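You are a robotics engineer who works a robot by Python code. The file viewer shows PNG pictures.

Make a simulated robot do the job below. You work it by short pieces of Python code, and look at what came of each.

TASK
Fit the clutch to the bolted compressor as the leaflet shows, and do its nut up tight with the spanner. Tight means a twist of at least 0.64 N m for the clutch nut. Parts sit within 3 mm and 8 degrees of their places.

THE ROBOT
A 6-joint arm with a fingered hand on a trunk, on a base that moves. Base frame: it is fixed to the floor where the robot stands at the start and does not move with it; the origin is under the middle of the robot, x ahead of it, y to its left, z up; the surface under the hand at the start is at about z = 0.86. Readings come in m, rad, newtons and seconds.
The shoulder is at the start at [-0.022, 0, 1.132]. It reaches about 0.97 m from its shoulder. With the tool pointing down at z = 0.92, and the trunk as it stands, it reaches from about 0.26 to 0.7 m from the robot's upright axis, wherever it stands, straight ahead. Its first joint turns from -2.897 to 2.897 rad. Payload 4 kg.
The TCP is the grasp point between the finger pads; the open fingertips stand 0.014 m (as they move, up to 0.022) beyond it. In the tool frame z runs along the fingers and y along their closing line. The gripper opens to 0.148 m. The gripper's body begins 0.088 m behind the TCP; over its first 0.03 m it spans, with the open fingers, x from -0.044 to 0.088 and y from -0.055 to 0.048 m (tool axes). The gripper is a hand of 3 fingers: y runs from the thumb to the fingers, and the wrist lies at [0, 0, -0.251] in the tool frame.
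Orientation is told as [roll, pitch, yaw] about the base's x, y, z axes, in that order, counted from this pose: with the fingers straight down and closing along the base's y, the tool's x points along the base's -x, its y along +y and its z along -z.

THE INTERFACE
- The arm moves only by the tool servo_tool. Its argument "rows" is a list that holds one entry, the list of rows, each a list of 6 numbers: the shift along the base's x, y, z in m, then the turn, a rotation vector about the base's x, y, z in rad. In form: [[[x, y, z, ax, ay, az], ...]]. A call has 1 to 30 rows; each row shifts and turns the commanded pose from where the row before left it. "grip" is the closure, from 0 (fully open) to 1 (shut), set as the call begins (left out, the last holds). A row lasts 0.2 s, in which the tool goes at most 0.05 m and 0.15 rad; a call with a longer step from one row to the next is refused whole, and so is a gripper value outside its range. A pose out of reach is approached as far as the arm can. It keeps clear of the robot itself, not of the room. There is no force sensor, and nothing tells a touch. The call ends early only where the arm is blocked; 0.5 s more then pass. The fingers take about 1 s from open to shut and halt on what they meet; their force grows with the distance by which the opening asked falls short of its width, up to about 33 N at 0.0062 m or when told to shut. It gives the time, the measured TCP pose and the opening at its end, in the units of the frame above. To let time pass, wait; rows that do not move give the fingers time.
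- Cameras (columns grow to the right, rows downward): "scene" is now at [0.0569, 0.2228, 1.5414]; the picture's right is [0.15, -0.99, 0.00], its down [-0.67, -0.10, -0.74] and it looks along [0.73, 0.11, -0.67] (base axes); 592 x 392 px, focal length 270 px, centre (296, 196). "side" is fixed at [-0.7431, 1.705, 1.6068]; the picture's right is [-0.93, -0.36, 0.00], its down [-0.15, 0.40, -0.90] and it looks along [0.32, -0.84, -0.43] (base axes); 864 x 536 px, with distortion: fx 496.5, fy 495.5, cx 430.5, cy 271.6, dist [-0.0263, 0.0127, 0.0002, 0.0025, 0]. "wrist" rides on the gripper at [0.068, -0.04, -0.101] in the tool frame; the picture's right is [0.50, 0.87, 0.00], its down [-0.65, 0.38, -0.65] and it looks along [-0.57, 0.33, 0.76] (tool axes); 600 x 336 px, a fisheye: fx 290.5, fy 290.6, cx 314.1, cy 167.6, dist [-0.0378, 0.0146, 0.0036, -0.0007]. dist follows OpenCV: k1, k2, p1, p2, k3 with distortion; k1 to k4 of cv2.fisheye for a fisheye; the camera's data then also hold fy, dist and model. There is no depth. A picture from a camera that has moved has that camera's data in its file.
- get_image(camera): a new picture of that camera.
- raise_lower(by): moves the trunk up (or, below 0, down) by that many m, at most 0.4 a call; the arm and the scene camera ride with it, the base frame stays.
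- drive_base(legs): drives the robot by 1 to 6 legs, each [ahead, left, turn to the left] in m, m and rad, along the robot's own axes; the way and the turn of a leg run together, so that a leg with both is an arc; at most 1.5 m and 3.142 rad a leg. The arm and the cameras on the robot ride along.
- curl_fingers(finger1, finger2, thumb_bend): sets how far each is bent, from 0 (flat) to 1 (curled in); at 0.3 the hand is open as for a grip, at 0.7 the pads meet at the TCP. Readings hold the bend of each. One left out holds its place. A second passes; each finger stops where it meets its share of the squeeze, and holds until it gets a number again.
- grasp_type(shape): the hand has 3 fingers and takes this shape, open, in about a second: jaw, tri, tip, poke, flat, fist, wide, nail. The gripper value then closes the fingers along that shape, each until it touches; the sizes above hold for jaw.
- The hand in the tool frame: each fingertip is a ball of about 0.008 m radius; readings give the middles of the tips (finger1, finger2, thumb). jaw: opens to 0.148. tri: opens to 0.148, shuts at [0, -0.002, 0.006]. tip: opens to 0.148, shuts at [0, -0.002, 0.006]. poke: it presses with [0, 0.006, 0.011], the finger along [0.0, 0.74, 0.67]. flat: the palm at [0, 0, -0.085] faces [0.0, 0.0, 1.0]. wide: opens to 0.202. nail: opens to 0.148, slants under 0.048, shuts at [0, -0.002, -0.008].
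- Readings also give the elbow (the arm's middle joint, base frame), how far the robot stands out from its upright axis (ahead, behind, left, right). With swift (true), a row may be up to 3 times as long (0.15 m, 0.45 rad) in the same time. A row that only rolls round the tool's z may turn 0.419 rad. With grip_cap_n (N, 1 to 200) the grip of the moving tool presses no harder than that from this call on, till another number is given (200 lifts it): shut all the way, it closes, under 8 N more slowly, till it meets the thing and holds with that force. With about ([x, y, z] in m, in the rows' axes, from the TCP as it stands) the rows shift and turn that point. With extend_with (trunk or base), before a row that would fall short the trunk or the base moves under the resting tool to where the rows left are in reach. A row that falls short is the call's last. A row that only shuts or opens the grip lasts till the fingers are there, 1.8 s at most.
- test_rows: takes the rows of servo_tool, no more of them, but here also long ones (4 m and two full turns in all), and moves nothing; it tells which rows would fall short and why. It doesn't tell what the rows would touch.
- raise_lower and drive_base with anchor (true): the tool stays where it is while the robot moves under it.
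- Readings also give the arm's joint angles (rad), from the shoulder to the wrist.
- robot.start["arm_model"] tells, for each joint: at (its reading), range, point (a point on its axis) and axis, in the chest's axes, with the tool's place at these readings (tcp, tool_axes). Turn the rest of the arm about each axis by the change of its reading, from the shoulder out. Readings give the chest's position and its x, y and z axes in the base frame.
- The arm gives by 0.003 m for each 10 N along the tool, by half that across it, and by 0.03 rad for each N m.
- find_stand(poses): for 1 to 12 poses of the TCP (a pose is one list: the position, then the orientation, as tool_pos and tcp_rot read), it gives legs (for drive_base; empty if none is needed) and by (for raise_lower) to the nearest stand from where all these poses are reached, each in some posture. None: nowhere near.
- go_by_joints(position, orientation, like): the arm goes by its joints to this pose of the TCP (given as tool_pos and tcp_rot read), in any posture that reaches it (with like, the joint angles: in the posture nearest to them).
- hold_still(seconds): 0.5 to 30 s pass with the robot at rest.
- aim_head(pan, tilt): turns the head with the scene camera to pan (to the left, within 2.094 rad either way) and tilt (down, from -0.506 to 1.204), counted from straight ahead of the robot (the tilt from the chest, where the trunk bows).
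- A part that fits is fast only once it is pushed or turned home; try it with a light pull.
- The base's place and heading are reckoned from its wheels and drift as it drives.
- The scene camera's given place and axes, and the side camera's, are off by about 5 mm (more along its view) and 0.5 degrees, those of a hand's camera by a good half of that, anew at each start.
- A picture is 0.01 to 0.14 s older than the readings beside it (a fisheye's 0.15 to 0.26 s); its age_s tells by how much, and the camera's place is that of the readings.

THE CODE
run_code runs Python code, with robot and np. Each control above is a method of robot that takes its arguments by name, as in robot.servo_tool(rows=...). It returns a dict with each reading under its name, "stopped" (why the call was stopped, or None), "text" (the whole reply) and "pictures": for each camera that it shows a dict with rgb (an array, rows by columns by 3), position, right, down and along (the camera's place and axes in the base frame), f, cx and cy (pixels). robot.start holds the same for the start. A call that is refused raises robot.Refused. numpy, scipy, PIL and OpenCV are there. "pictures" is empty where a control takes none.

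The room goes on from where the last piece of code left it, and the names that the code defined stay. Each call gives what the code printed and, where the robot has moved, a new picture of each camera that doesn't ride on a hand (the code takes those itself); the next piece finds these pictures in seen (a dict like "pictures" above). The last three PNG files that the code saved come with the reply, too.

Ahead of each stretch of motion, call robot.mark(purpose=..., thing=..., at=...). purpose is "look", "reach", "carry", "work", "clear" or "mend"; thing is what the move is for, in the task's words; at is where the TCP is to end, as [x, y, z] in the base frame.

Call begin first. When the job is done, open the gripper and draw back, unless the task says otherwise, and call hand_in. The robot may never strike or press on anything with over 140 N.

Request:
begin()

```text
The code runs in /workdir/runs/start0.
t: 0.0
tool_pos: [0.3979, -0.0771, 1.1889]
tcp_rot: [0.0, -0.001, 0.0]
width: 0.1481
shape: jaw
bend: [0.3, 0.3, 0.3]
fingertips: [[0.071, 0.0414, 0.0057], [-0.0708, 0.0407, 0.0063], [0.0006, -0.0818, 0.0063]]
joint angles: [0.201, 0.005, 0.0, 1.719, 0.026, 1.293, -1.777]
elbow: [0.0623, -0.0071, 1.4975]
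trunk travel left (down, up): [-0.281, 0.036]
robot x, y, heading: [-0.0001, 0.0025, 0.001]
stands out: [0.482, 0.273, 0.331, 0.26]
chest position: [-0.0514, 0.0003, 1.1351]
chest axes: [[0.9921, 0.0, -0.1251], [0.0, 1.0, 0.0], [0.1251, 0.0, 0.9921]]
head pan, tilt: [0.148, 0.738]
at 0 s; pictures: scene, side
```

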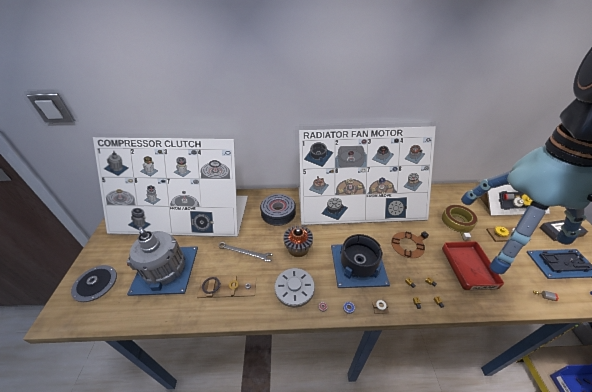

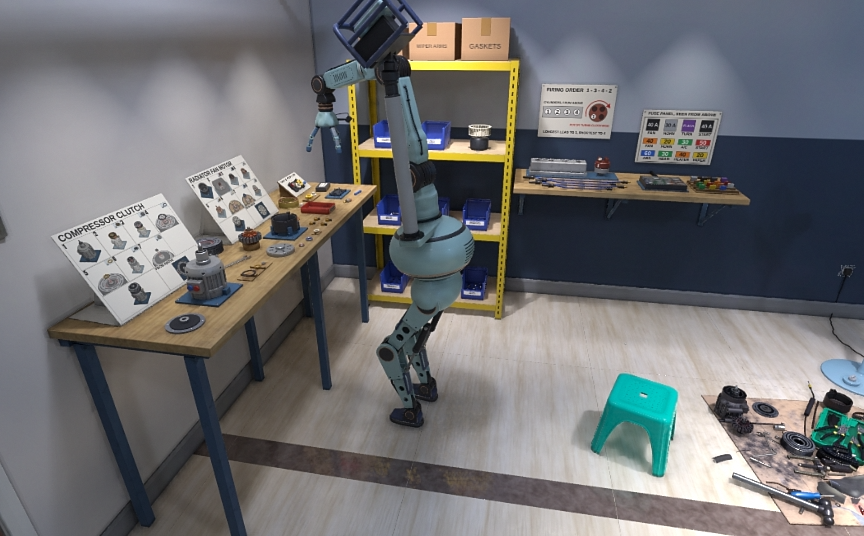

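```python
import numpy as np, cv2
from PIL import Image
print(robot.start.keys())
for k,v in robot.start.items():
    if k not in ('pictures',): print(k, v)
p=robot.start['pictures']
for c in p: print(c,{k:v for k,v in p[c].items() if k!='rgb'})
def crop(img,x0,y0,x1,y1,s,name):
    im=Image.fromarray(img[y0:y1,x0:x1]).resize(((x1-x0)*s,(y1-y0)*s),Image.LANCZOS); im.save(name)
crop(p['scene']['rgb'],80,125,250,245,7,'a.png')
crop(p['scene']['rgb'],60,180,340,320,5,'b.png')
crop(p['side']['rgb'],40,170,320,350,5,'c.png')
```

```text
dict_keys(['stopped', 'text', 't', 'tool_pos', 'tcp_rot', 'width', 'shape', 'bend', 'fingertips', 'joint angles', 'elbow', 'trunk travel left (down, up)', 'robot x, y, heading', 'stands out', 'chest position', 'chest axes', 'head pan, tilt', 'pictures', 'arm_model'])
stopped None
text t: 0.0
tool_pos: [0.3979, -0.0771, 1.1889]
tcp_rot: [0.0, -0.001, 0.0]
width: 0.1481
shape: jaw
bend: [0.3, 0.3, 0.3]
fingertips: [[0.071, 0.0414, 0.0057], [-0.0708, 0.0407, 0.0063], [0.0006, -0.0818, 0.0063]]
joint angles: [0.201, 0.005, 0.0, 1.719, 0.026, 1.293, -1.777]
elbow: [0.0623, -0.0071, 1.4975]
trunk travel left (down, up): [-0.281, 0.036]
robot x, y, heading: [-0.0001, 0.0025, 0.001]
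stands out: [0.482, 0.273, 0.331, 0.26]
chest position: [-0.0514, 0.0003, 1.1351]
chest axes: [[0.9921, 0.0, -0.1251], [0.0, 1.0, 0.0], [0.1251, 0.0, 0.9921]]
head pan, tilt: [0.148, 0.738]
t 0.0
tool_pos [0.3979, -0.0771, 1.1889]
tcp_rot [0.0, -0.001, 0.0]
width 0.1481
shape jaw
bend [0.3, 0.3, 0.3]
fingertips [[0.071, 0.0414, 0.0057], [-0.0708, 0.0407, 0.0063], [0.0006, -0.0818, 0.0063]]
joint angles [0.201, 0.005, 0.0, 1.719, 0.026, 1.293, -1.777]
elbow [0.0623, -0.0071, 1.4975]
trunk travel left (down, up) [-0.281, 0.036]
robot x, y, heading [-0.0001, 0.0025, 0.001]
stands out [0.482, 0.273, 0.331, 0.26]
chest position [-0.0514, 0.0003, 1.1351]
chest axes [[0.9921, 0.0, -0.1251], [0.0, 1.0, 0.0], [0.1251, 0.0, 0.9921]]
head pan, tilt [0.148, 0.738]
arm_model {'at': [0.20071, 0.00559, 0.0, 1.72002, 0.02583, 1.29242, -1.77727], 'range': [[-2.86234, 2.86234], [-1.46608, 2.05949], [0.0, 0.0], [0.03491, 2.56563], [-2.86234, 2.86234], [-2.00713, 2.00713], [-3.00197, 3.00197]], 'point': [[0.03, 0.0, -0.1675], [0.03, 0.0, 0.0], [0.0306, -0.0001, 0.1123], [0.0693, -0.008, 0.3742], [0.1821, -0.0309, 0.3947], [0.4096, -0.0772, 0.3585], [0.4185, -0.0772, 0.2891]], 'axis': [[0.0, 0.0, -1.0], [0.1993, 0.9799, 0.0], [0.0, 0.0, 0.0], [0.1993, 0.9799, 0.0], [0.9682, -0.1969, -0.1541], [0.2032, 0.9788, 0.0256], [0.1258, -0.0002, -0.9921]], 'slides': [False, False, False, False, False, False, False], 'tcp': [0.4412, -0.0773, 0.1098], 'tool_axes': [[-0.9921, -0.0002, -0.1258], [-0.0002, 1.0, -0.0002], [0.1258, -0.0002, -0.9921]]}
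scene {'position': array([0.0569, 0.2228, 1.5414]), 'right': array([ 0.1481, -0.989 ,  0.    ]), 'down': array([-0.6654, -0.0996, -0.7398]), 'along': array([ 0.7316,  0.1095, -0.6728]), 'f': 270.2, 'cx': 296.0, 'cy': 196.0, 'age_s': 0.032}
wrist {'position': array([ 0.3297, -0.1169,  1.2918]), 'right': array([-0.5011,  0.8654, -0.002 ]), 'down': array([0.6534, 0.3799, 0.6548]), 'along': array([ 0.5674,  0.3268, -0.7558]), 'f': 290.5, 'cx': 314.1, 'cy': 167.6, 'fy': 290.6, 'dist': array([-0.0378,  0.0146,  0.0036, -0.0007]), 'model': 'fisheye', 'age_s': 0.21}
side {'position': array([-0.7431,  1.705 ,  1.6068]), 'right': array([-0.9331, -0.3597,  0.    ]), 'down': array([-0.1544,  0.4004, -0.9032]), 'along': array([ 0.3249, -0.8428, -0.4291]), 'f': 496.5, 'cx': 430.5, 'cy': 271.6, 'fy': 495.5, 'dist': array([-0.0263,  0.0127,  0.0002,  0.0025,  0.    ]), 'model': 'radial', 'age_s': 0.051}
at 0 s; pictures: a.png, b.png, c.png
```

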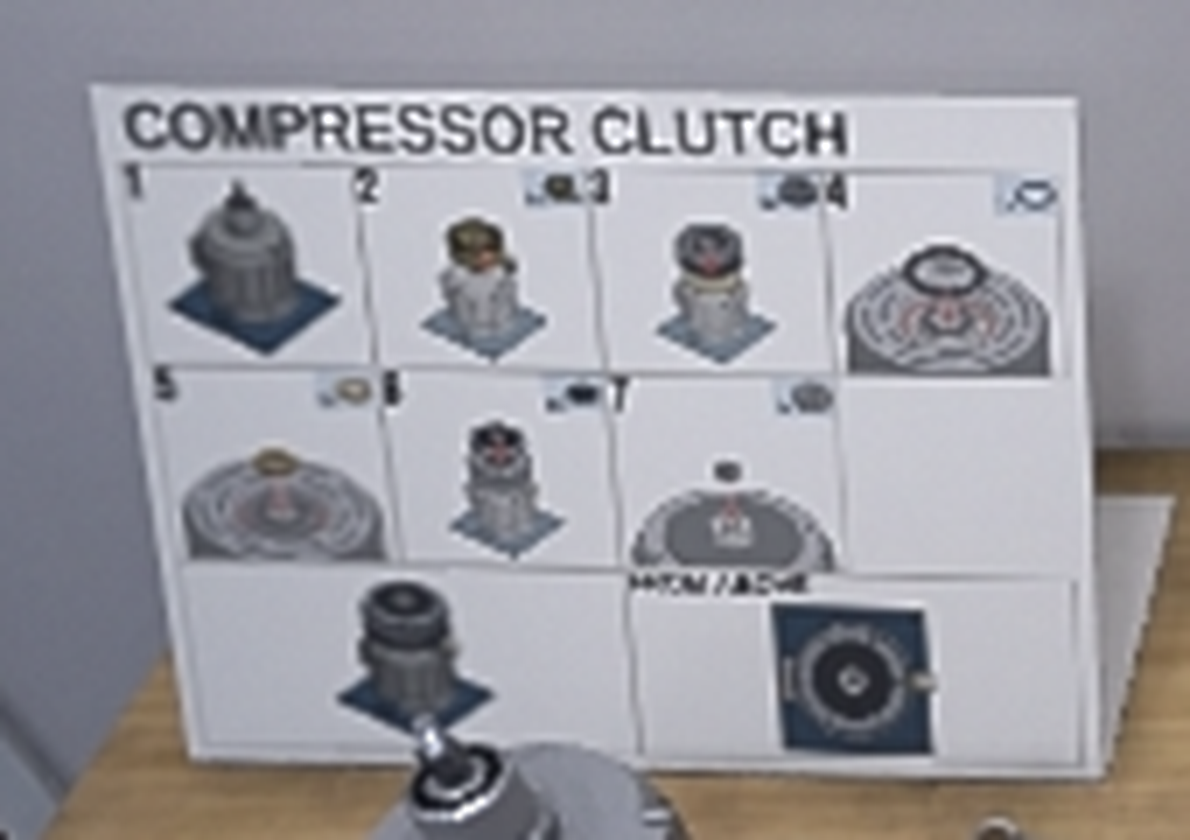

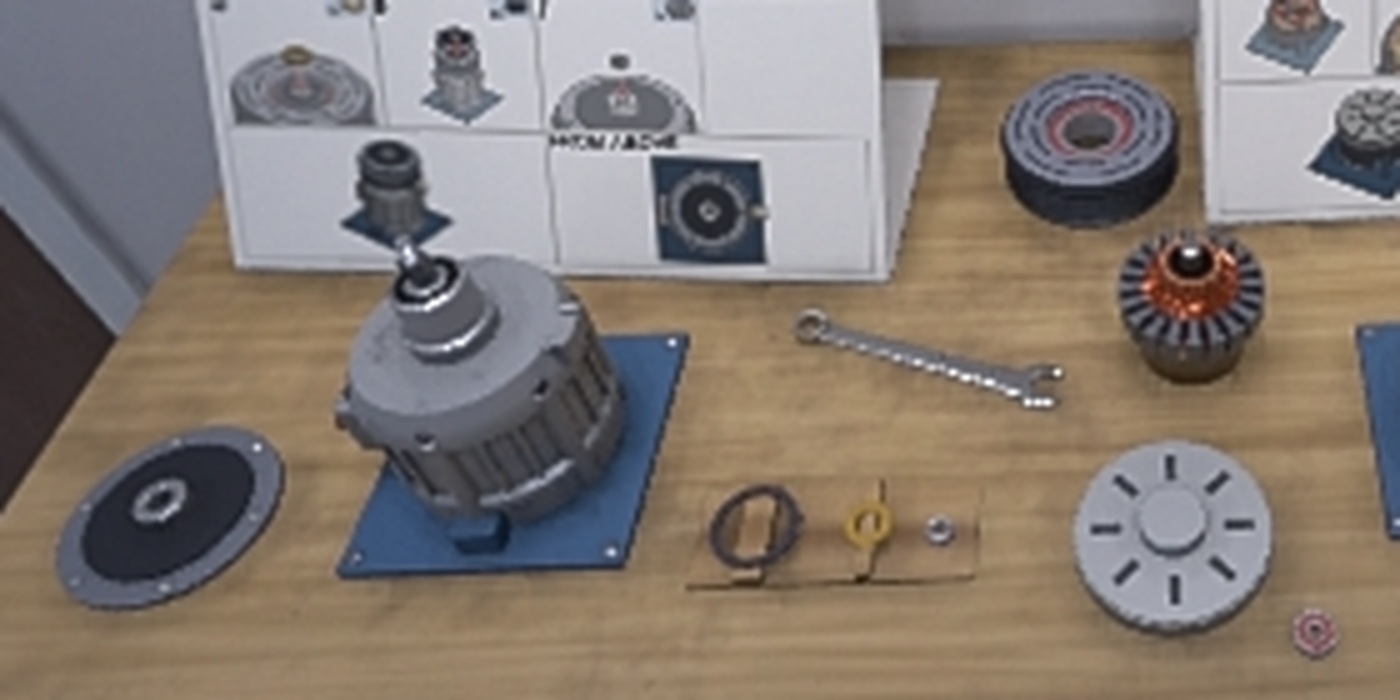

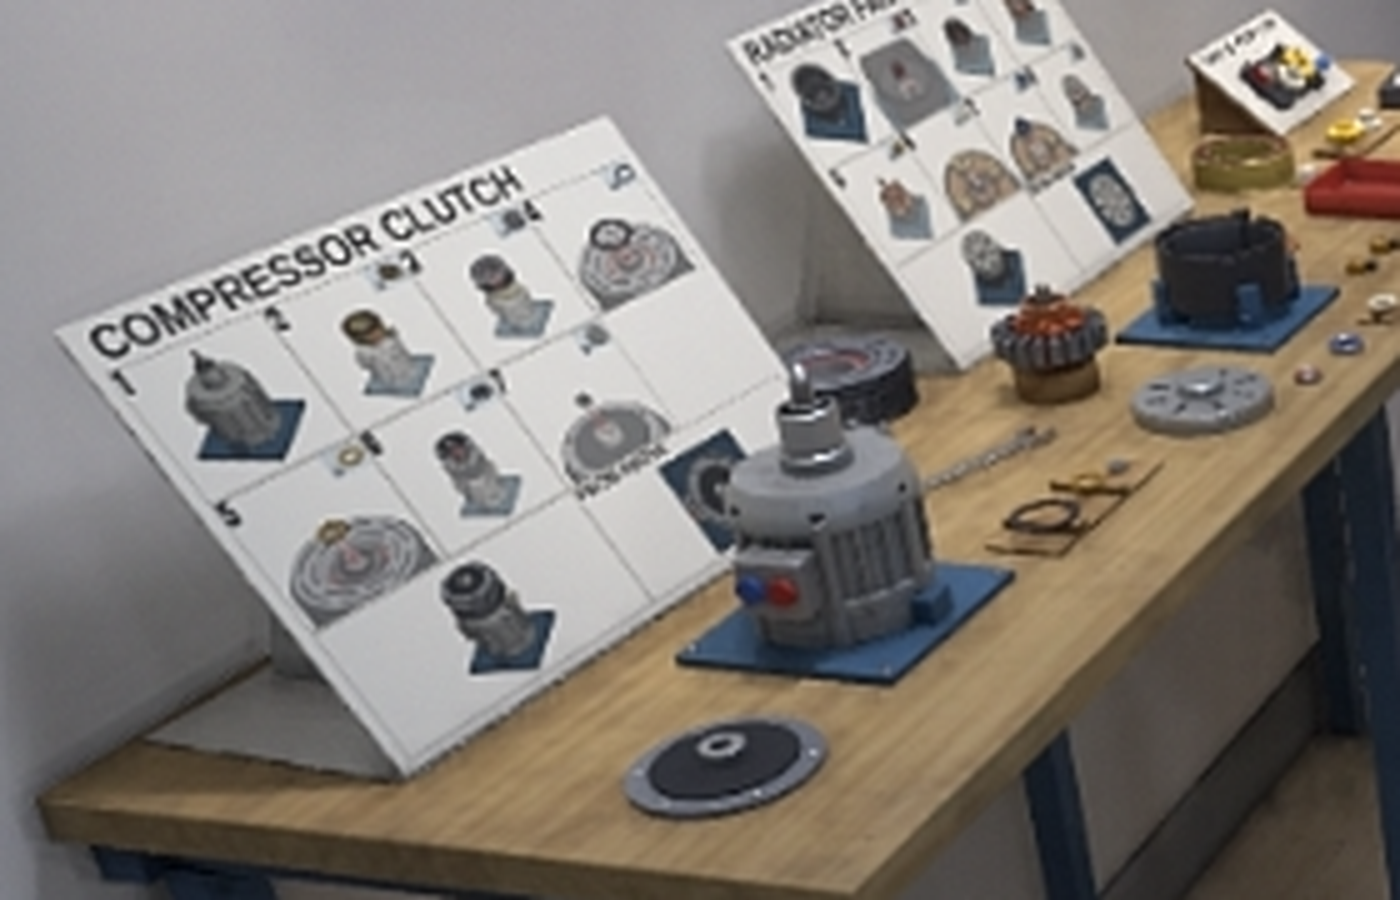

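```python
Image.fromarray(p['wrist']['rgb']).resize((1500,840),Image.LANCZOS).save('a.png')
crop(p['scene']['rgb'],380,170,592,320,6,'b.png')
crop(p['side']['rgb'],170,150,390,290,6,'c.png')
```

```text
at 0 s; pictures: a.png, b.png, c.png
```

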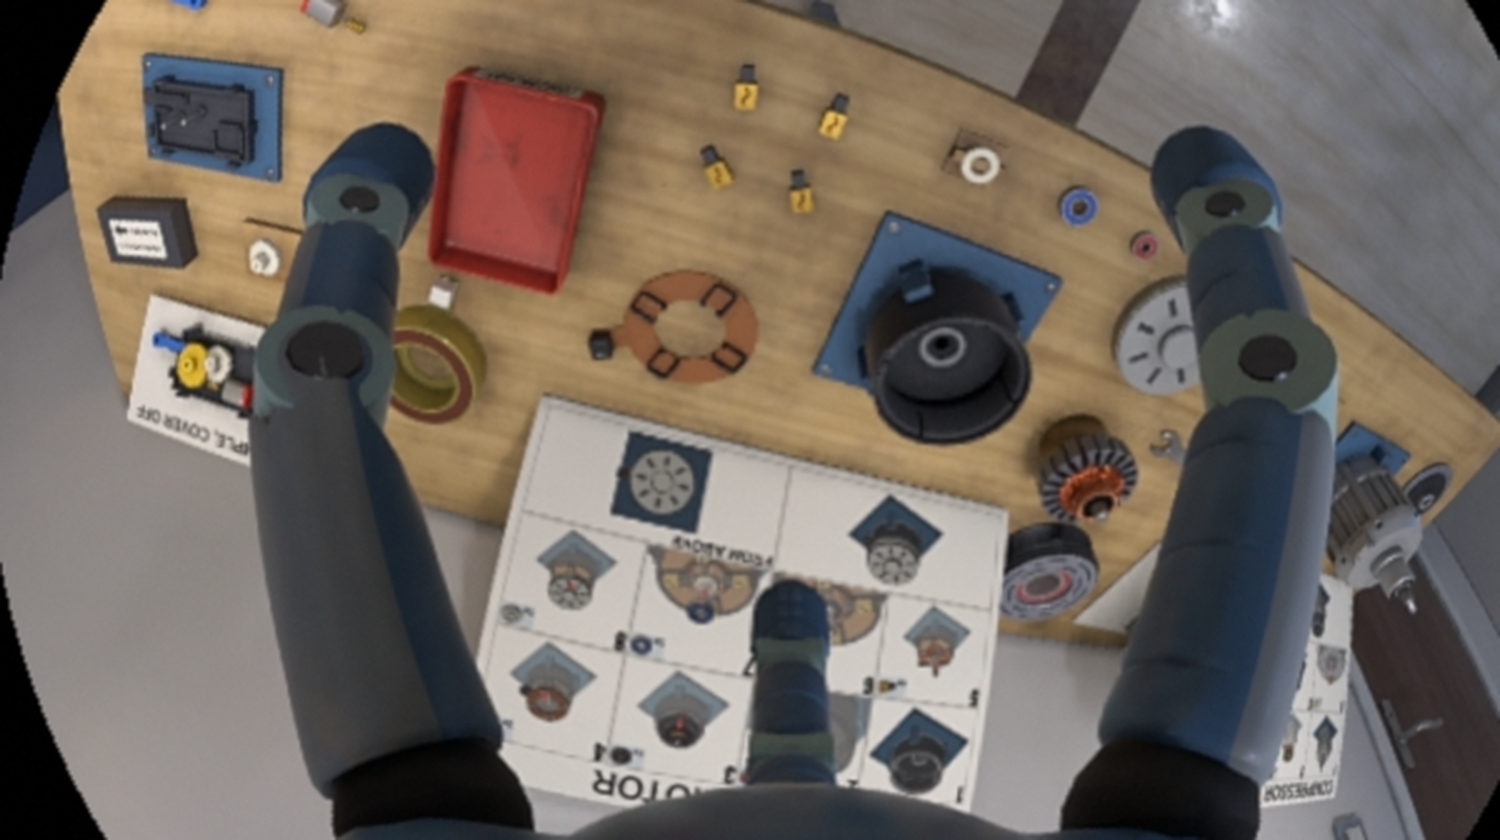

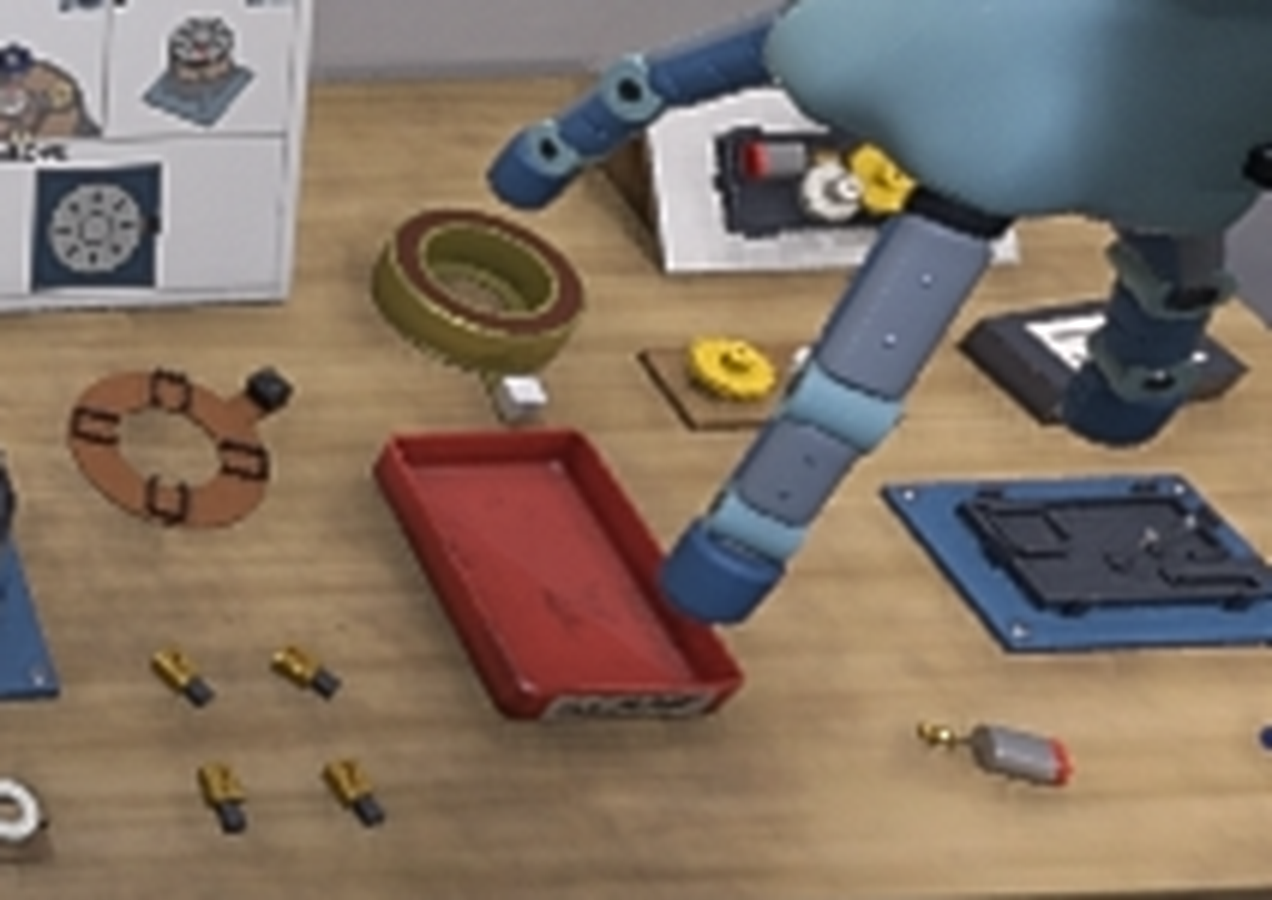

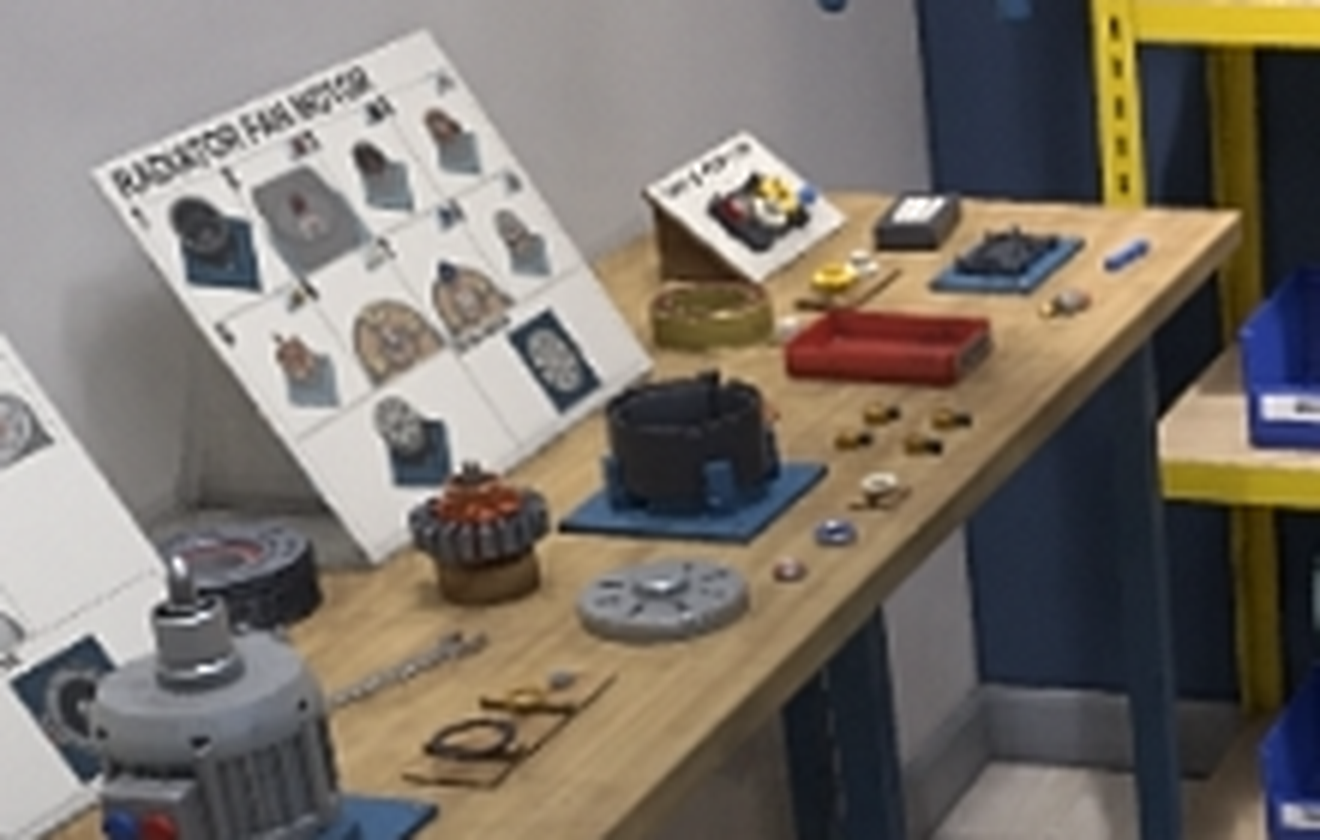

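```python
from scipy.spatial.transform import Rotation as Rot
from scipy.optimize import least_squares
np.set_printoptions(precision=4,suppress=True,linewidth=160)
def camR(c): return np.array([c['right'],c['down'],c['along']],float)
def proj(c,P):
    P=np.atleast_2d(np.array(P,float)); X=(P-c['position'])@camR(c).T
    fy=c.get('fy',c['f']); m=c.get('model')
    if m=='fisheye':
        r=np.hypot(X[:,0],X[:,1]); th=np.arctan2(r,X[:,2]); k=c['dist']
        td=th*(1+k[0]*th**2+k[1]*th**4+k[2]*th**6+k[3]*th**8); s=td/np.maximum(r,1e-12)
        x=X[:,0]*s;y=X[:,1]*s
    else:
        x=X[:,0]/X[:,2];y=X[:,1]/X[:,2]
        if m=='radial':
            k1,k2,p1,p2,k3=c['dist']; r2=x*x+y*y; g=1+k1*r2+k2*r2**2+k3*r2**3
            x,y=x*g+2*p1*x*y+p2*(r2+2*x*x), y*g+p1*(r2+2*y*y)+2*p2*x*y
    return np.c_[c['f']*x+c['cx'],fy*y+c['cy']]
def ray(c,uv):
    uv=np.atleast_2d(np.array(uv,float)); fy=c.get('fy',c['f']); m=c.get('model')
    x=(uv[:,0]-c['cx'])/c['f'];y=(uv[:,1]-c['cy'])/fy
    if m=='fisheye':
        td=np.hypot(x,y); th=td.copy(); k=c['dist']
        for i in range(20): th=td/(1+k[0]*th**2+k[1]*th**4+k[2]*th**6+k[3]*th**8)
        s=np.sin(th)/np.maximum(td,1e-12); d=np.c_[x*s,y*s,np.cos(th)]
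    else:
        if m=='radial':
            k1,k2,p1,p2,k3=c['dist']; x0,y0=x.copy(),y.copy()
            for i in range(20):
                r2=x*x+y*y; g=1+k1*r2+k2*r2**2+k3*r2**3
                x,y=(x0-2*p1*x*y-p2*(r2+2*x*x))/g,(y0-p1*(r2+2*y*y)-2*p2*x*y)/g
        d=np.c_[x,y,np.ones_like(x)]
    d=d@camR(c); return d/np.linalg.norm(d,axis=1,keepdims=True)
def onz(c,uv,z):
    d=ray(c,uv); t=(z-c['position'][2])/d[:,2]; r=c['position']+d*t[:,None]
    return r[0] if len(r)==1 else r
def tri(obs):
    A=np.zeros((3,3));b=np.zeros(3)
    for c,uv in obs:
        d=ray(c,uv)[0]; M=np.eye(3)-np.outer(d,d); A+=M; b+=M@c['position']
    P=np.linalg.solve(A,b)
    return P,[ (proj(c,P)[0]-np.array(uv)).round(1).tolist() for c,uv in obs]
P0=p; sc=p['scene']; sd=p['side']; wr=p['wrist']
def B(x,y): return (60+x/5-.5,180+y/5-.5)
def Cc(x,y): return (40+x/5-.5,170+y/5-.5)
print('shaft top',tri([(sc,B(403,243)),(sd,Cc(797,365))]))
print('plate corner near left',tri([(sc,B(338,572)),(sd,Cc(892,678))]))
print('plate corner near right',tri([(sc,B(624,562)),(sd,Cc(1013,572))]))
print('armature',tri([(sc,B(160,498)),(sd,Cc(720,745))]))
print('nut',tri([(sc,B(938,528)),(sd,Cc(1118,466))]))
print('shim',tri([(sc,B(868,522)),(sd,Cc(1090,483))]))
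print('ring',tri([(sc,B(757,525)),(sd,Cc(1043,516))]))
print('pulley',tri([(sc,B(1088,125)),(sd,Cc(842,358)),(wr,(1045/2.5,585/2.5))]))
print('coil',tri([(sc,(380+490/6,170+268/6)),(sd,(170+713/6,150+293/6)),(wr,(425/2.5,377/2.5))]))
print('plug',tri([(sc,(380+524/6,170+392/6)),(wr,(442/2.5,297/2.5))]))
print('spanner',onz(sc,[B(810,325),B(1045,387)],0.862))
print('table', onz(sc,[(26,341),(592,317),(240,189),(450,184)],0.86))
print('leaflet', onz(sc,[B(238,268),B(888,280),B(1208,222),(428,219)],0.86))
print('leaflet top',tri([(sc,(93,137)),(sd,Cc(55,330))]),tri([(sc,(234,139)),(sd,Cc(607,115))]))
print('leaflet2 top',tri([(sc,(298,127)),(sd,(170+92/6,150+172/6))]),tri([(sc,(435,125)),(sd,(170+425/6,150+30/6))]))
```

```text
shaft top (array([0.4234, 0.6563, 1.044 ]), [[0.3, 1.5], [-1.1, -0.8]])
plate corner near left (array([0.3374, 0.7132, 0.871 ]), [[0.1, 1.2], [-1.0, -0.5]])
plate corner near right (array([0.3666, 0.5683, 0.8693]), [[0.1, 0.9], [-0.7, -0.3]])
armature (array([0.3578, 0.826 , 0.8819]), [[0.1, 1.2], [-1.0, -0.6]])
nut (array([0.4079, 0.4077, 0.8723]), [[0.3, 1.2], [-0.8, -0.4]])
shim (array([0.4033, 0.4446, 0.8757]), [[0.3, 1.4], [-1.0, -0.5]])
ring (array([0.3938, 0.5035, 0.8769]), [[0.1, 0.8], [-0.6, -0.3]])
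pulley (array([0.6845, 0.3783, 0.9054]), [[0.7, 2.7], [-0.9, -0.3], [-0.1, 2.5]])
coil (array([ 0.7287, -0.2076,  0.903 ]), [[-3.3, 2.4], [0.1, -0.9], [-4.0, 1.7]])
plug (array([ 0.632 , -0.1993,  0.9216]), [[0.2, 0.9], [-0.3, 1.6]])
spanner [[0.5387 0.53   0.862 ]
 [0.5154 0.3747 0.862 ]]
table [[ 0.2012  0.888   0.86  ]
 [ 0.4613 -0.4684  0.86  ]
 [ 0.8056  0.5533  0.86  ]
 [ 0.9572 -0.2561  0.86  ]]
leaflet [[ 0.5292  0.9155  0.86  ]
 [ 0.5822  0.4937  0.86  ]
 [ 0.6624  0.2961  0.86  ]
 [ 0.749  -0.1311  0.86  ]]
leaflet top (array([0.6671, 0.9206, 1.1299]), [[0.4, 1.2], [-1.0, -1.1]]) (array([0.7177, 0.5046, 1.1302]), [[0.2, 1.1], [-0.7, -0.8]])
leaflet2 top (array([0.7939, 0.3256, 1.134 ]), [[0.4, 3.7], [-1.9, -2.5]]) (array([ 0.8867, -0.0956,  1.1286]), [[0.2, 2.6], [-1.2, -1.5]])
at 0 s; pictures: none, as the robot has not moved
```

```python
def ony(c,uv,y):
    d=ray(c,uv)[0]; t=(y-c['position'][1])/d[1]; return c['position']+d*t
for n,uv,y in [('knee',(377,350),0.1),('foot',(390,415),0.1),('belly',(392,245),0.05),('belly back',(474,245),0.0),('mast',(400,230),0.22)]:
    print(n,ony(sd,uv,y))
print('legs', onz(sd,[(327,389),(365,321),(147,524),(258,379)],0))
crop(sd['rgb'],300,0,500,440,3,'a.png')
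def circ(cen,r,n=90):
    a=np.linspace(0,2*np.pi,n,endpoint=False); return np.c_[cen[0]+r*np.cos(a),cen[1]+r*np.sin(a),np.full(n,cen[2])]
def view(c,box,s,name=None,curves=(),pts=(),grid=0,gamma=1.0):
    x0,y0,x1,y1=[int(v) for v in box]; img=c['rgb']
    M=np.array([[s,0,-x0*s+(s-1)/2],[0,s,-y0*s+(s-1)/2]],float)
    im=cv2.warpAffine(np.ascontiguousarray(img),M,(int((x1-x0)*s),int((y1-y0)*s)),flags=cv2.INTER_CUBIC)
    if gamma!=1: im=(255*(im/255.)**gamma).astype(np.uint8)
    cols=[(255,0,0),(0,255,0),(0,200,255),(255,255,0),(255,0,255),(255,128,0)]
    for i,C in enumerate(curves):
        q=proj(c,C)@M[:,:2].T+M[:,2]
        for a in q: cv2.circle(im,(int(round(a[0])),int(round(a[1]))),1,cols[i%6],-1)
    for i,a in enumerate(pts):
        a=np.array(a)@M[:,:2].T+M[:,2]; cv2.drawMarker(im,(int(round(a[0])),int(round(a[1]))),(255,0,0),cv2.MARKER_CROSS,9,1)
    if grid:
        for x in range((x0//grid+1)*grid,x1,grid):
            X=int(x*s+M[0,2]); cv2.line(im,(X,0),(X,8),(255,255,0),1); cv2.putText(im,str(x),(X-12,20),0,0.4,(255,255,0),1)
        for y in range((y0//grid+1)*grid,y1,grid):
            Y=int(y*s+M[1,2]); cv2.line(im,(0,Y),(8,Y),(255,255,0),1); cv2.putText(im,str(y),(10,Y+4),0,0.4,(255,255,0),1)
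    if name: Image.fromarray(im).save(name)
    return im
def around(c,P,h,s,name=None,**k):
    u=proj(c,P)[0]; return view(c,(u[0]-h,u[1]-h,int(u[0]-h)+2*h,int(u[1]-h)+2*h),s,name,**k)
def hcat(ims,name):
    H=max(i.shape[0] for i in ims); Image.fromarray(np.hstack([np.pad(i,((0,H-i.shape[0]),(0,4),(0,0))) for i in ims])).save(name)
cc=np.array([0.70,-0.2,0.892])
print(onz(sc,(380+490/6-.5,170+268/6-.5),0.892), onz(wr,(425/2.5-.5,377/2.5-.5),0.892))
cv=[circ(cc,0.046),circ(cc-[0,0,0.03],0.046)]
hcat([around(sc,cc,32,8,curves=cv,grid=10),around(wr,cc,42,6,curves=cv,grid=10),around(sd,cc,21,12,curves=cv,grid=10)],'b.png')
print(robot.find_stand(poses=[[0.72,-0.2,0.88,0,0,-0.5]]))
print(robot.find_stand(poses=[[0.6845,0.378,0.88,0,0,-0.3],[0.4234,0.656,1.0,0,0,1.0],[0.358,0.826,0.87,0,0,0],[0.408,0.408,0.87,0,0,0]]))
```

```text
knee [0.1265 0.1    0.3666]
foot [0.078  0.1    0.0156]
belly [0.0595 0.05   0.8537]
belly back [-0.2645  0.      0.8824]
mast [-0.0561  0.22    0.9928]
legs [[ 0.4639  0.0272  0.    ]
 [ 0.5962 -0.6322  0.    ]
 [ 0.6688  0.9386  0.    ]
 [ 0.8425  0.0887 -0.    ]]
[ 0.7556 -0.2282  0.892 ] [ 0.7306 -0.2041  0.892 ]
{'stopped': None, 'text': 'legs: [[0.225, -0.225, 0.0]]\nby: 0.0', 'legs': [[0.225, -0.225, 0.0]], 'by': 0.0, 'pictures': {}}
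{'stopped': None, 'text': 'legs: [[0.15, 0.3, 0.0]]\nby: 0.0', 'legs': [[0.15, 0.3, 0.0]], 'by': 0.0, 'pictures': {}}
at 0 s; pictures: scene, side, a.png, b.png
```

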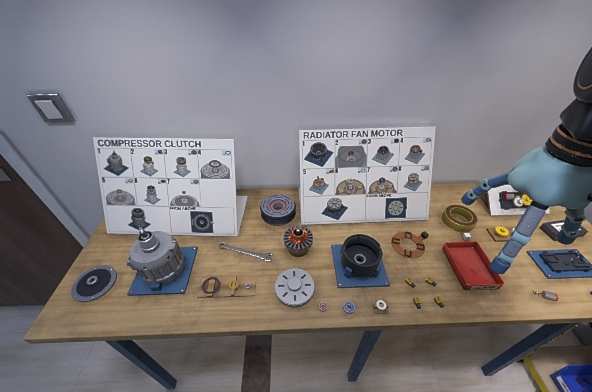

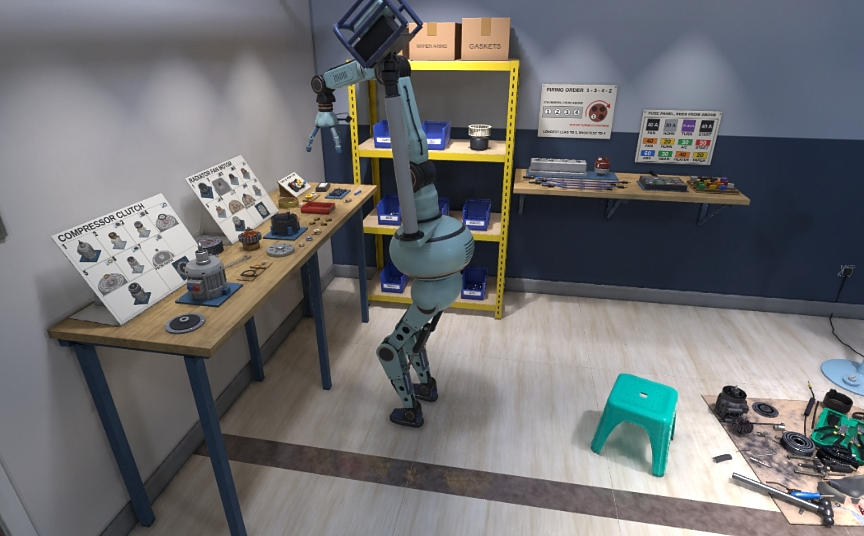

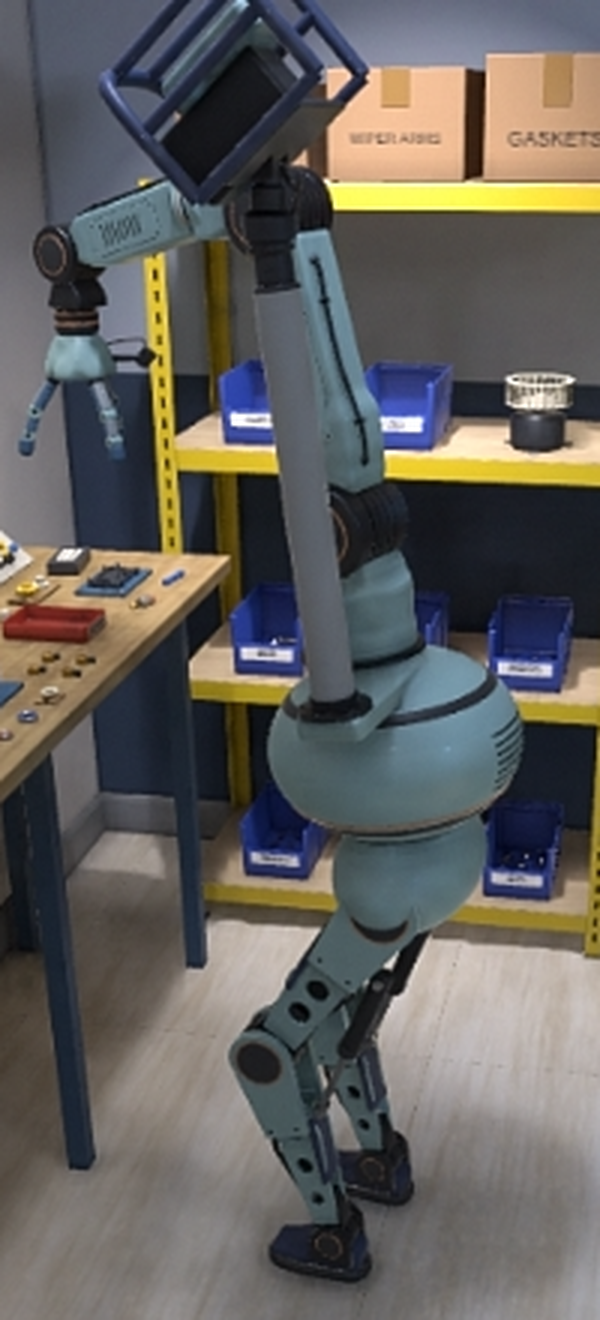

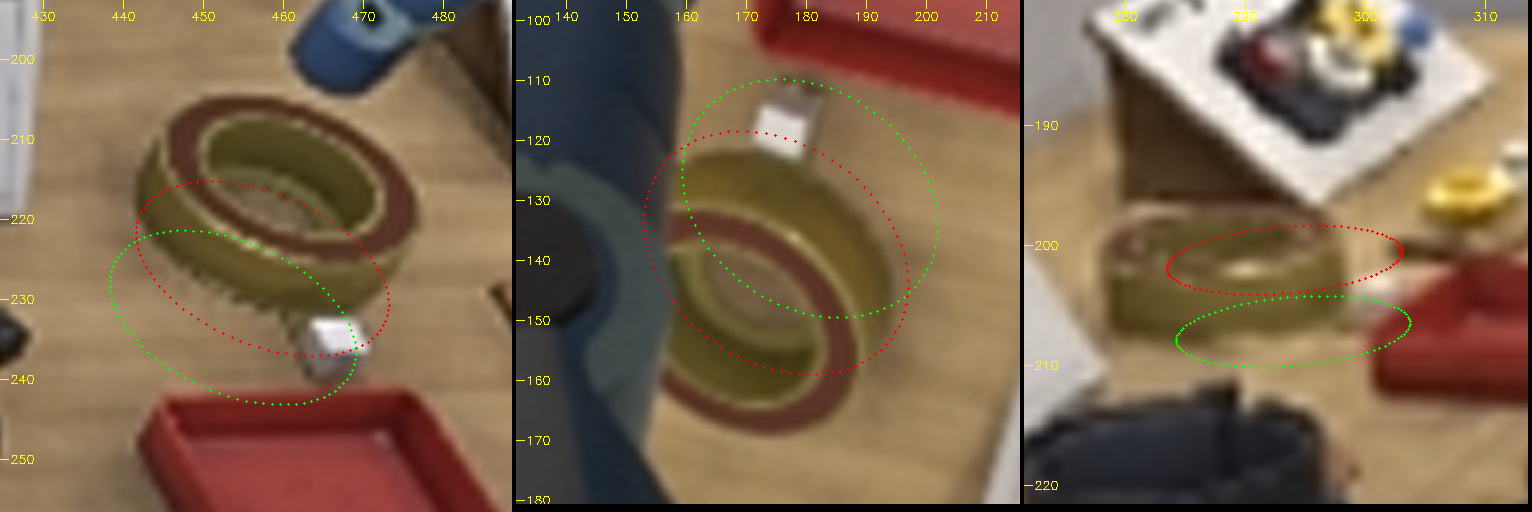

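```python
view(sc,(300,215,480,325),8,'a.png',grid=10)
view(wr,(220,15,480,185),5.5,'b.png',grid=10)
view(sd,(220,185,360,270),10,'c.png',grid=10)
```

```text
at 0 s; pictures: a.png, b.png, c.png
```

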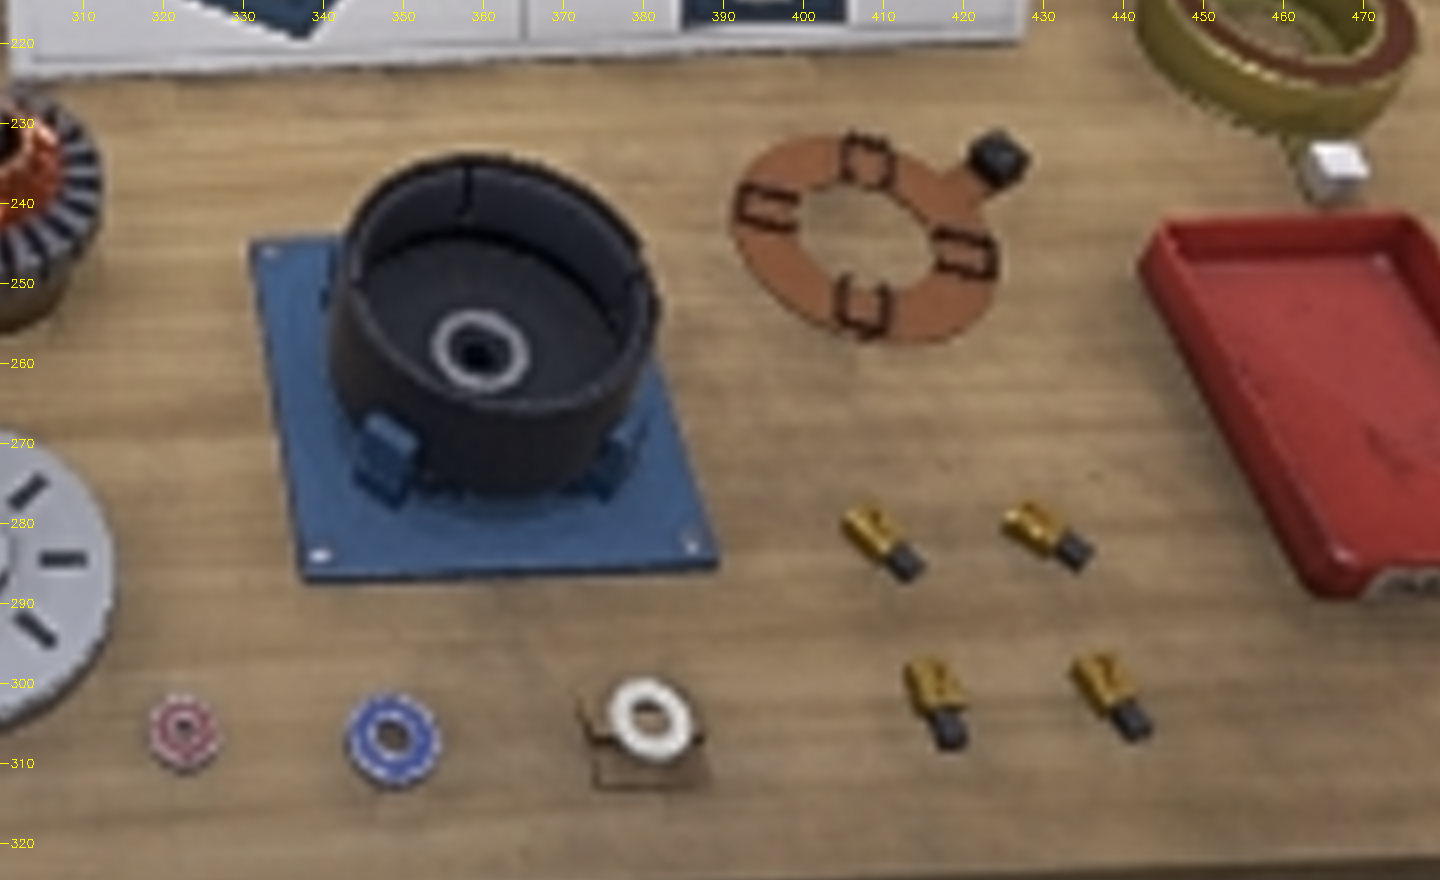

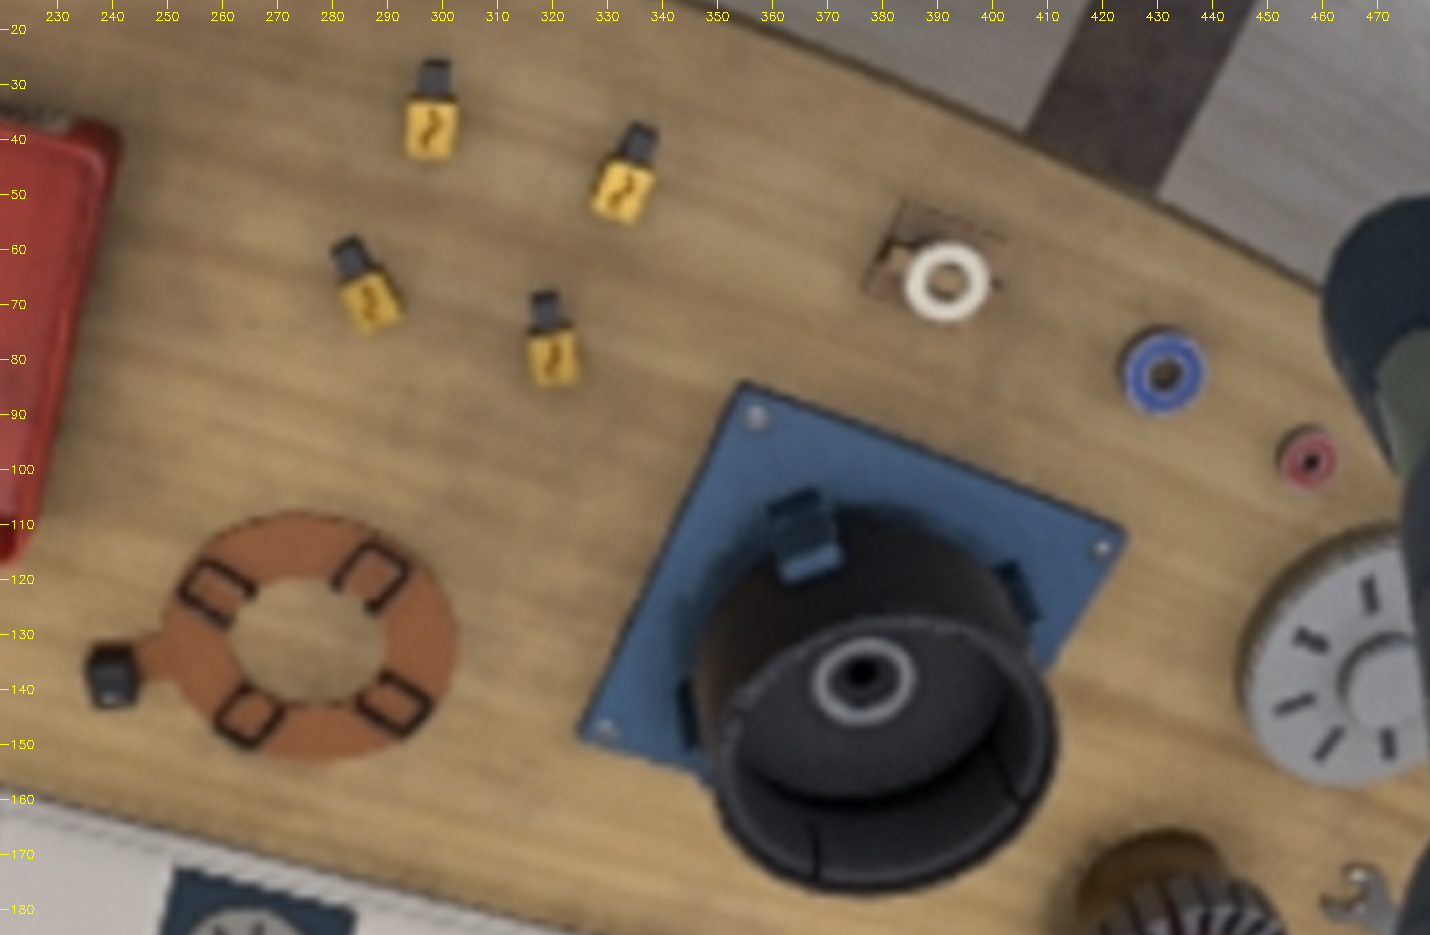

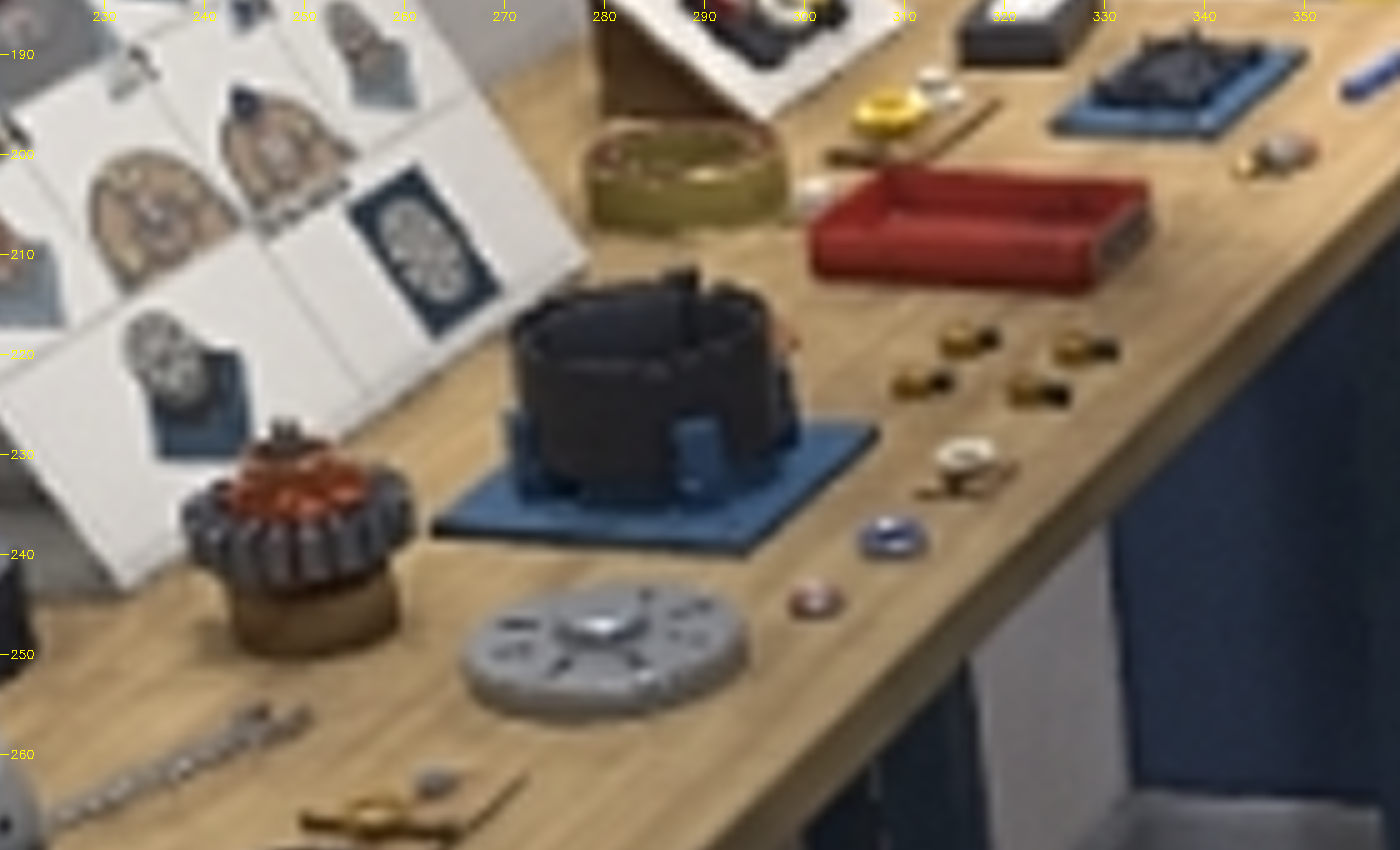

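```python
def un(box,s):
    return lambda x,y:(box[0]+(x-(s-1)/2)/s, box[1]+(y-(s-1)/2)/s)
A=un((300,215),8);W=un((220,15),5.5);S=un((220,185),10)
L=[ {'sc':A(183,729),'wr':W(1310,460),'sd':S(817,598)},
    {'sc':A(393,736),'wr':W(1165,374),'sd':S(893,532)},
    {'sc':A(650,717),'wr':W(947,282),'sd':S(966,456)},
    {'sc':A(320,555),'wr':W(1102,547)},
    {'sc':A(692,545),'wr':W(756,417)},
    {'sc':A(302,575),'wr':W(1129,538),'sd':S(748,543)},
    {'sc':A(719,562),'wr':W(743,384),'sd':S(878,427)},
    {'sc':A(248,241),'sd':S(432,527)},
    {'sc':A(481,350),'wr':W(864,681)},
    {'sc':A(905,562),'wr':W(545,307),'sd':S(940,382)},
    {'sc':A(1074,550),'wr':W(350,256),'sd':S(985,338)},
    {'sc':A(950,730),'wr':W(640,141),'sd':S(1055,395)},
    {'sc':A(1132,720),'wr':W(435,77),'sd':S(1103,349)},
    {'sc':A(1338,158),'wr':(176,119),'sd':S(818,188)},
    {'sc':A(1025,38),'wr':(545/2.5-.5,395/2.5-.5),'sd':S(590,258)},
    {'sc':A(12,78),'wr':(1007/2.5-.5,510/2.5-.5),'sd':S(122,590)},
    {'sc':(461.3,214.8),'wr':(168,150.5),'sd':S(688,150)},
    {'sc':B(403,243),'sd':Cc(797,365)},{'sc':B(338,572),'sd':Cc(892,678)},{'sc':B(624,562),'sd':Cc(1013,572)},{'sc':B(160,498),'sd':Cc(720,745)},
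    {'sc':B(938,528),'sd':Cc(1118,466)},{'sc':B(868,522),'sd':Cc(1090,483)},{'sc':(93,137),'sd':Cc(55,330)},{'sc':(234,139),'sd':Cc(607,115)},
    {'sc':B(1088,125),'wr':(1045/2.5-.5,585/2.5-.5)}]
def adj(c,x):
    # x: 3 shift in camera axes, 3 rotation in camera axes
    R=camR(c); d=dict(c); d['position']=c['position']+x[:3]@R
    R2=Rot.from_rotvec(x[3:6]).as_matrix().T@R
    d['right'],d['down'],d['along']=R2; return d
cams={'sc':sc,'wr':wr,'sd':sd}; sig={'sc':np.r_[.004,.004,.008,[.007]*3],'sd':np.r_[.004,.004,.008,[.007]*3],'wr':np.r_[.002,.002,.004,[.004]*3]}
X0=np.array([tri([(cams[k],v) for k,v in l.items()])[0] for l in L])
def res(x):
    r=[];cs={}
    for i,k in enumerate(cams): cs[k]=adj(cams[k],x[6*i:6*i+6]); r+=list(x[6*i:6*i+6]/sig[k])
    for j,l in enumerate(L):
        for k,v in l.items(): r+=list((proj(cs[k],x[18+3*j:21+3*j])[0]-v)/0.4)
    return np.array(r)
o=least_squares(res,np.r_[np.zeros(18),X0.ravel()],loss='soft_l1')
print(o.x[:18].reshape(3,6)); print(o.x[18:].reshape(-1,3)); print(np.abs(o.fun[18:]).mean()*.4,np.abs(o.fun[18:]).max()*.4)
cal={k:o.x[6*i:6*i+6].copy() for i,k in enumerate(cams)}
sc0,wr0,sd0=[adj(cams[k],cal[k]) for k in ('sc','wr','sd')]
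cc=o.x[18:].reshape(-1,3)[16]
cv=[circ(cc,0.046),circ(cc-[0,0,0.028],0.046)]
hcat([around(sc0,cc,32,8,curves=cv,grid=10),around(wr0,cc,42,6,curves=cv,grid=10),around(sd0,cc,21,12,curves=cv,grid=10)],'b.png')
```

```text
[[ 0.004   0.0035  0.0084 -0.008  -0.0111  0.0003]
 [ 0.0004  0.0006 -0.0044 -0.0026  0.0022 -0.0006]
 [-0.0018  0.0014 -0.0029  0.0009  0.0016 -0.0031]]
[[ 0.3787  0.2074  0.8689]
 [ 0.386   0.1424  0.8711]
 [ 0.4015  0.0645  0.8759]
 [ 0.4453  0.1673  0.8693]
 [ 0.4689  0.0447  0.87  ]
 [ 0.4369  0.1724  0.8702]
 [ 0.4628  0.036   0.8693]
 [ 0.5711  0.1991  0.8685]
 [ 0.518   0.1171  0.8941]
 [ 0.4723 -0.0256  0.8679]
 [ 0.4851 -0.0815  0.8687]
 [ 0.4151 -0.0296  0.8689]
 [ 0.4267 -0.0865  0.8696]
 [ 0.6638 -0.21    0.8815]
 [ 0.7208 -0.1092  0.8702]
 [ 0.6422  0.2992  0.8671]
 [ 0.7329 -0.2068  0.8946]
 [ 0.4201  0.6577  1.0403]
 [ 0.3327  0.7149  0.8685]
 [ 0.3619  0.5701  0.8672]
 [ 0.3526  0.8281  0.8793]
 [ 0.403   0.4103  0.871 ]
 [ 0.3987  0.4471  0.8743]
 [ 0.6625  0.9238  1.1248]
 [ 0.7131  0.5078  1.1247]
 [ 0.6872  0.3874  0.8964]]
0.12032953311106548 0.6479449324152426
at 0 s; pictures: b.png
```

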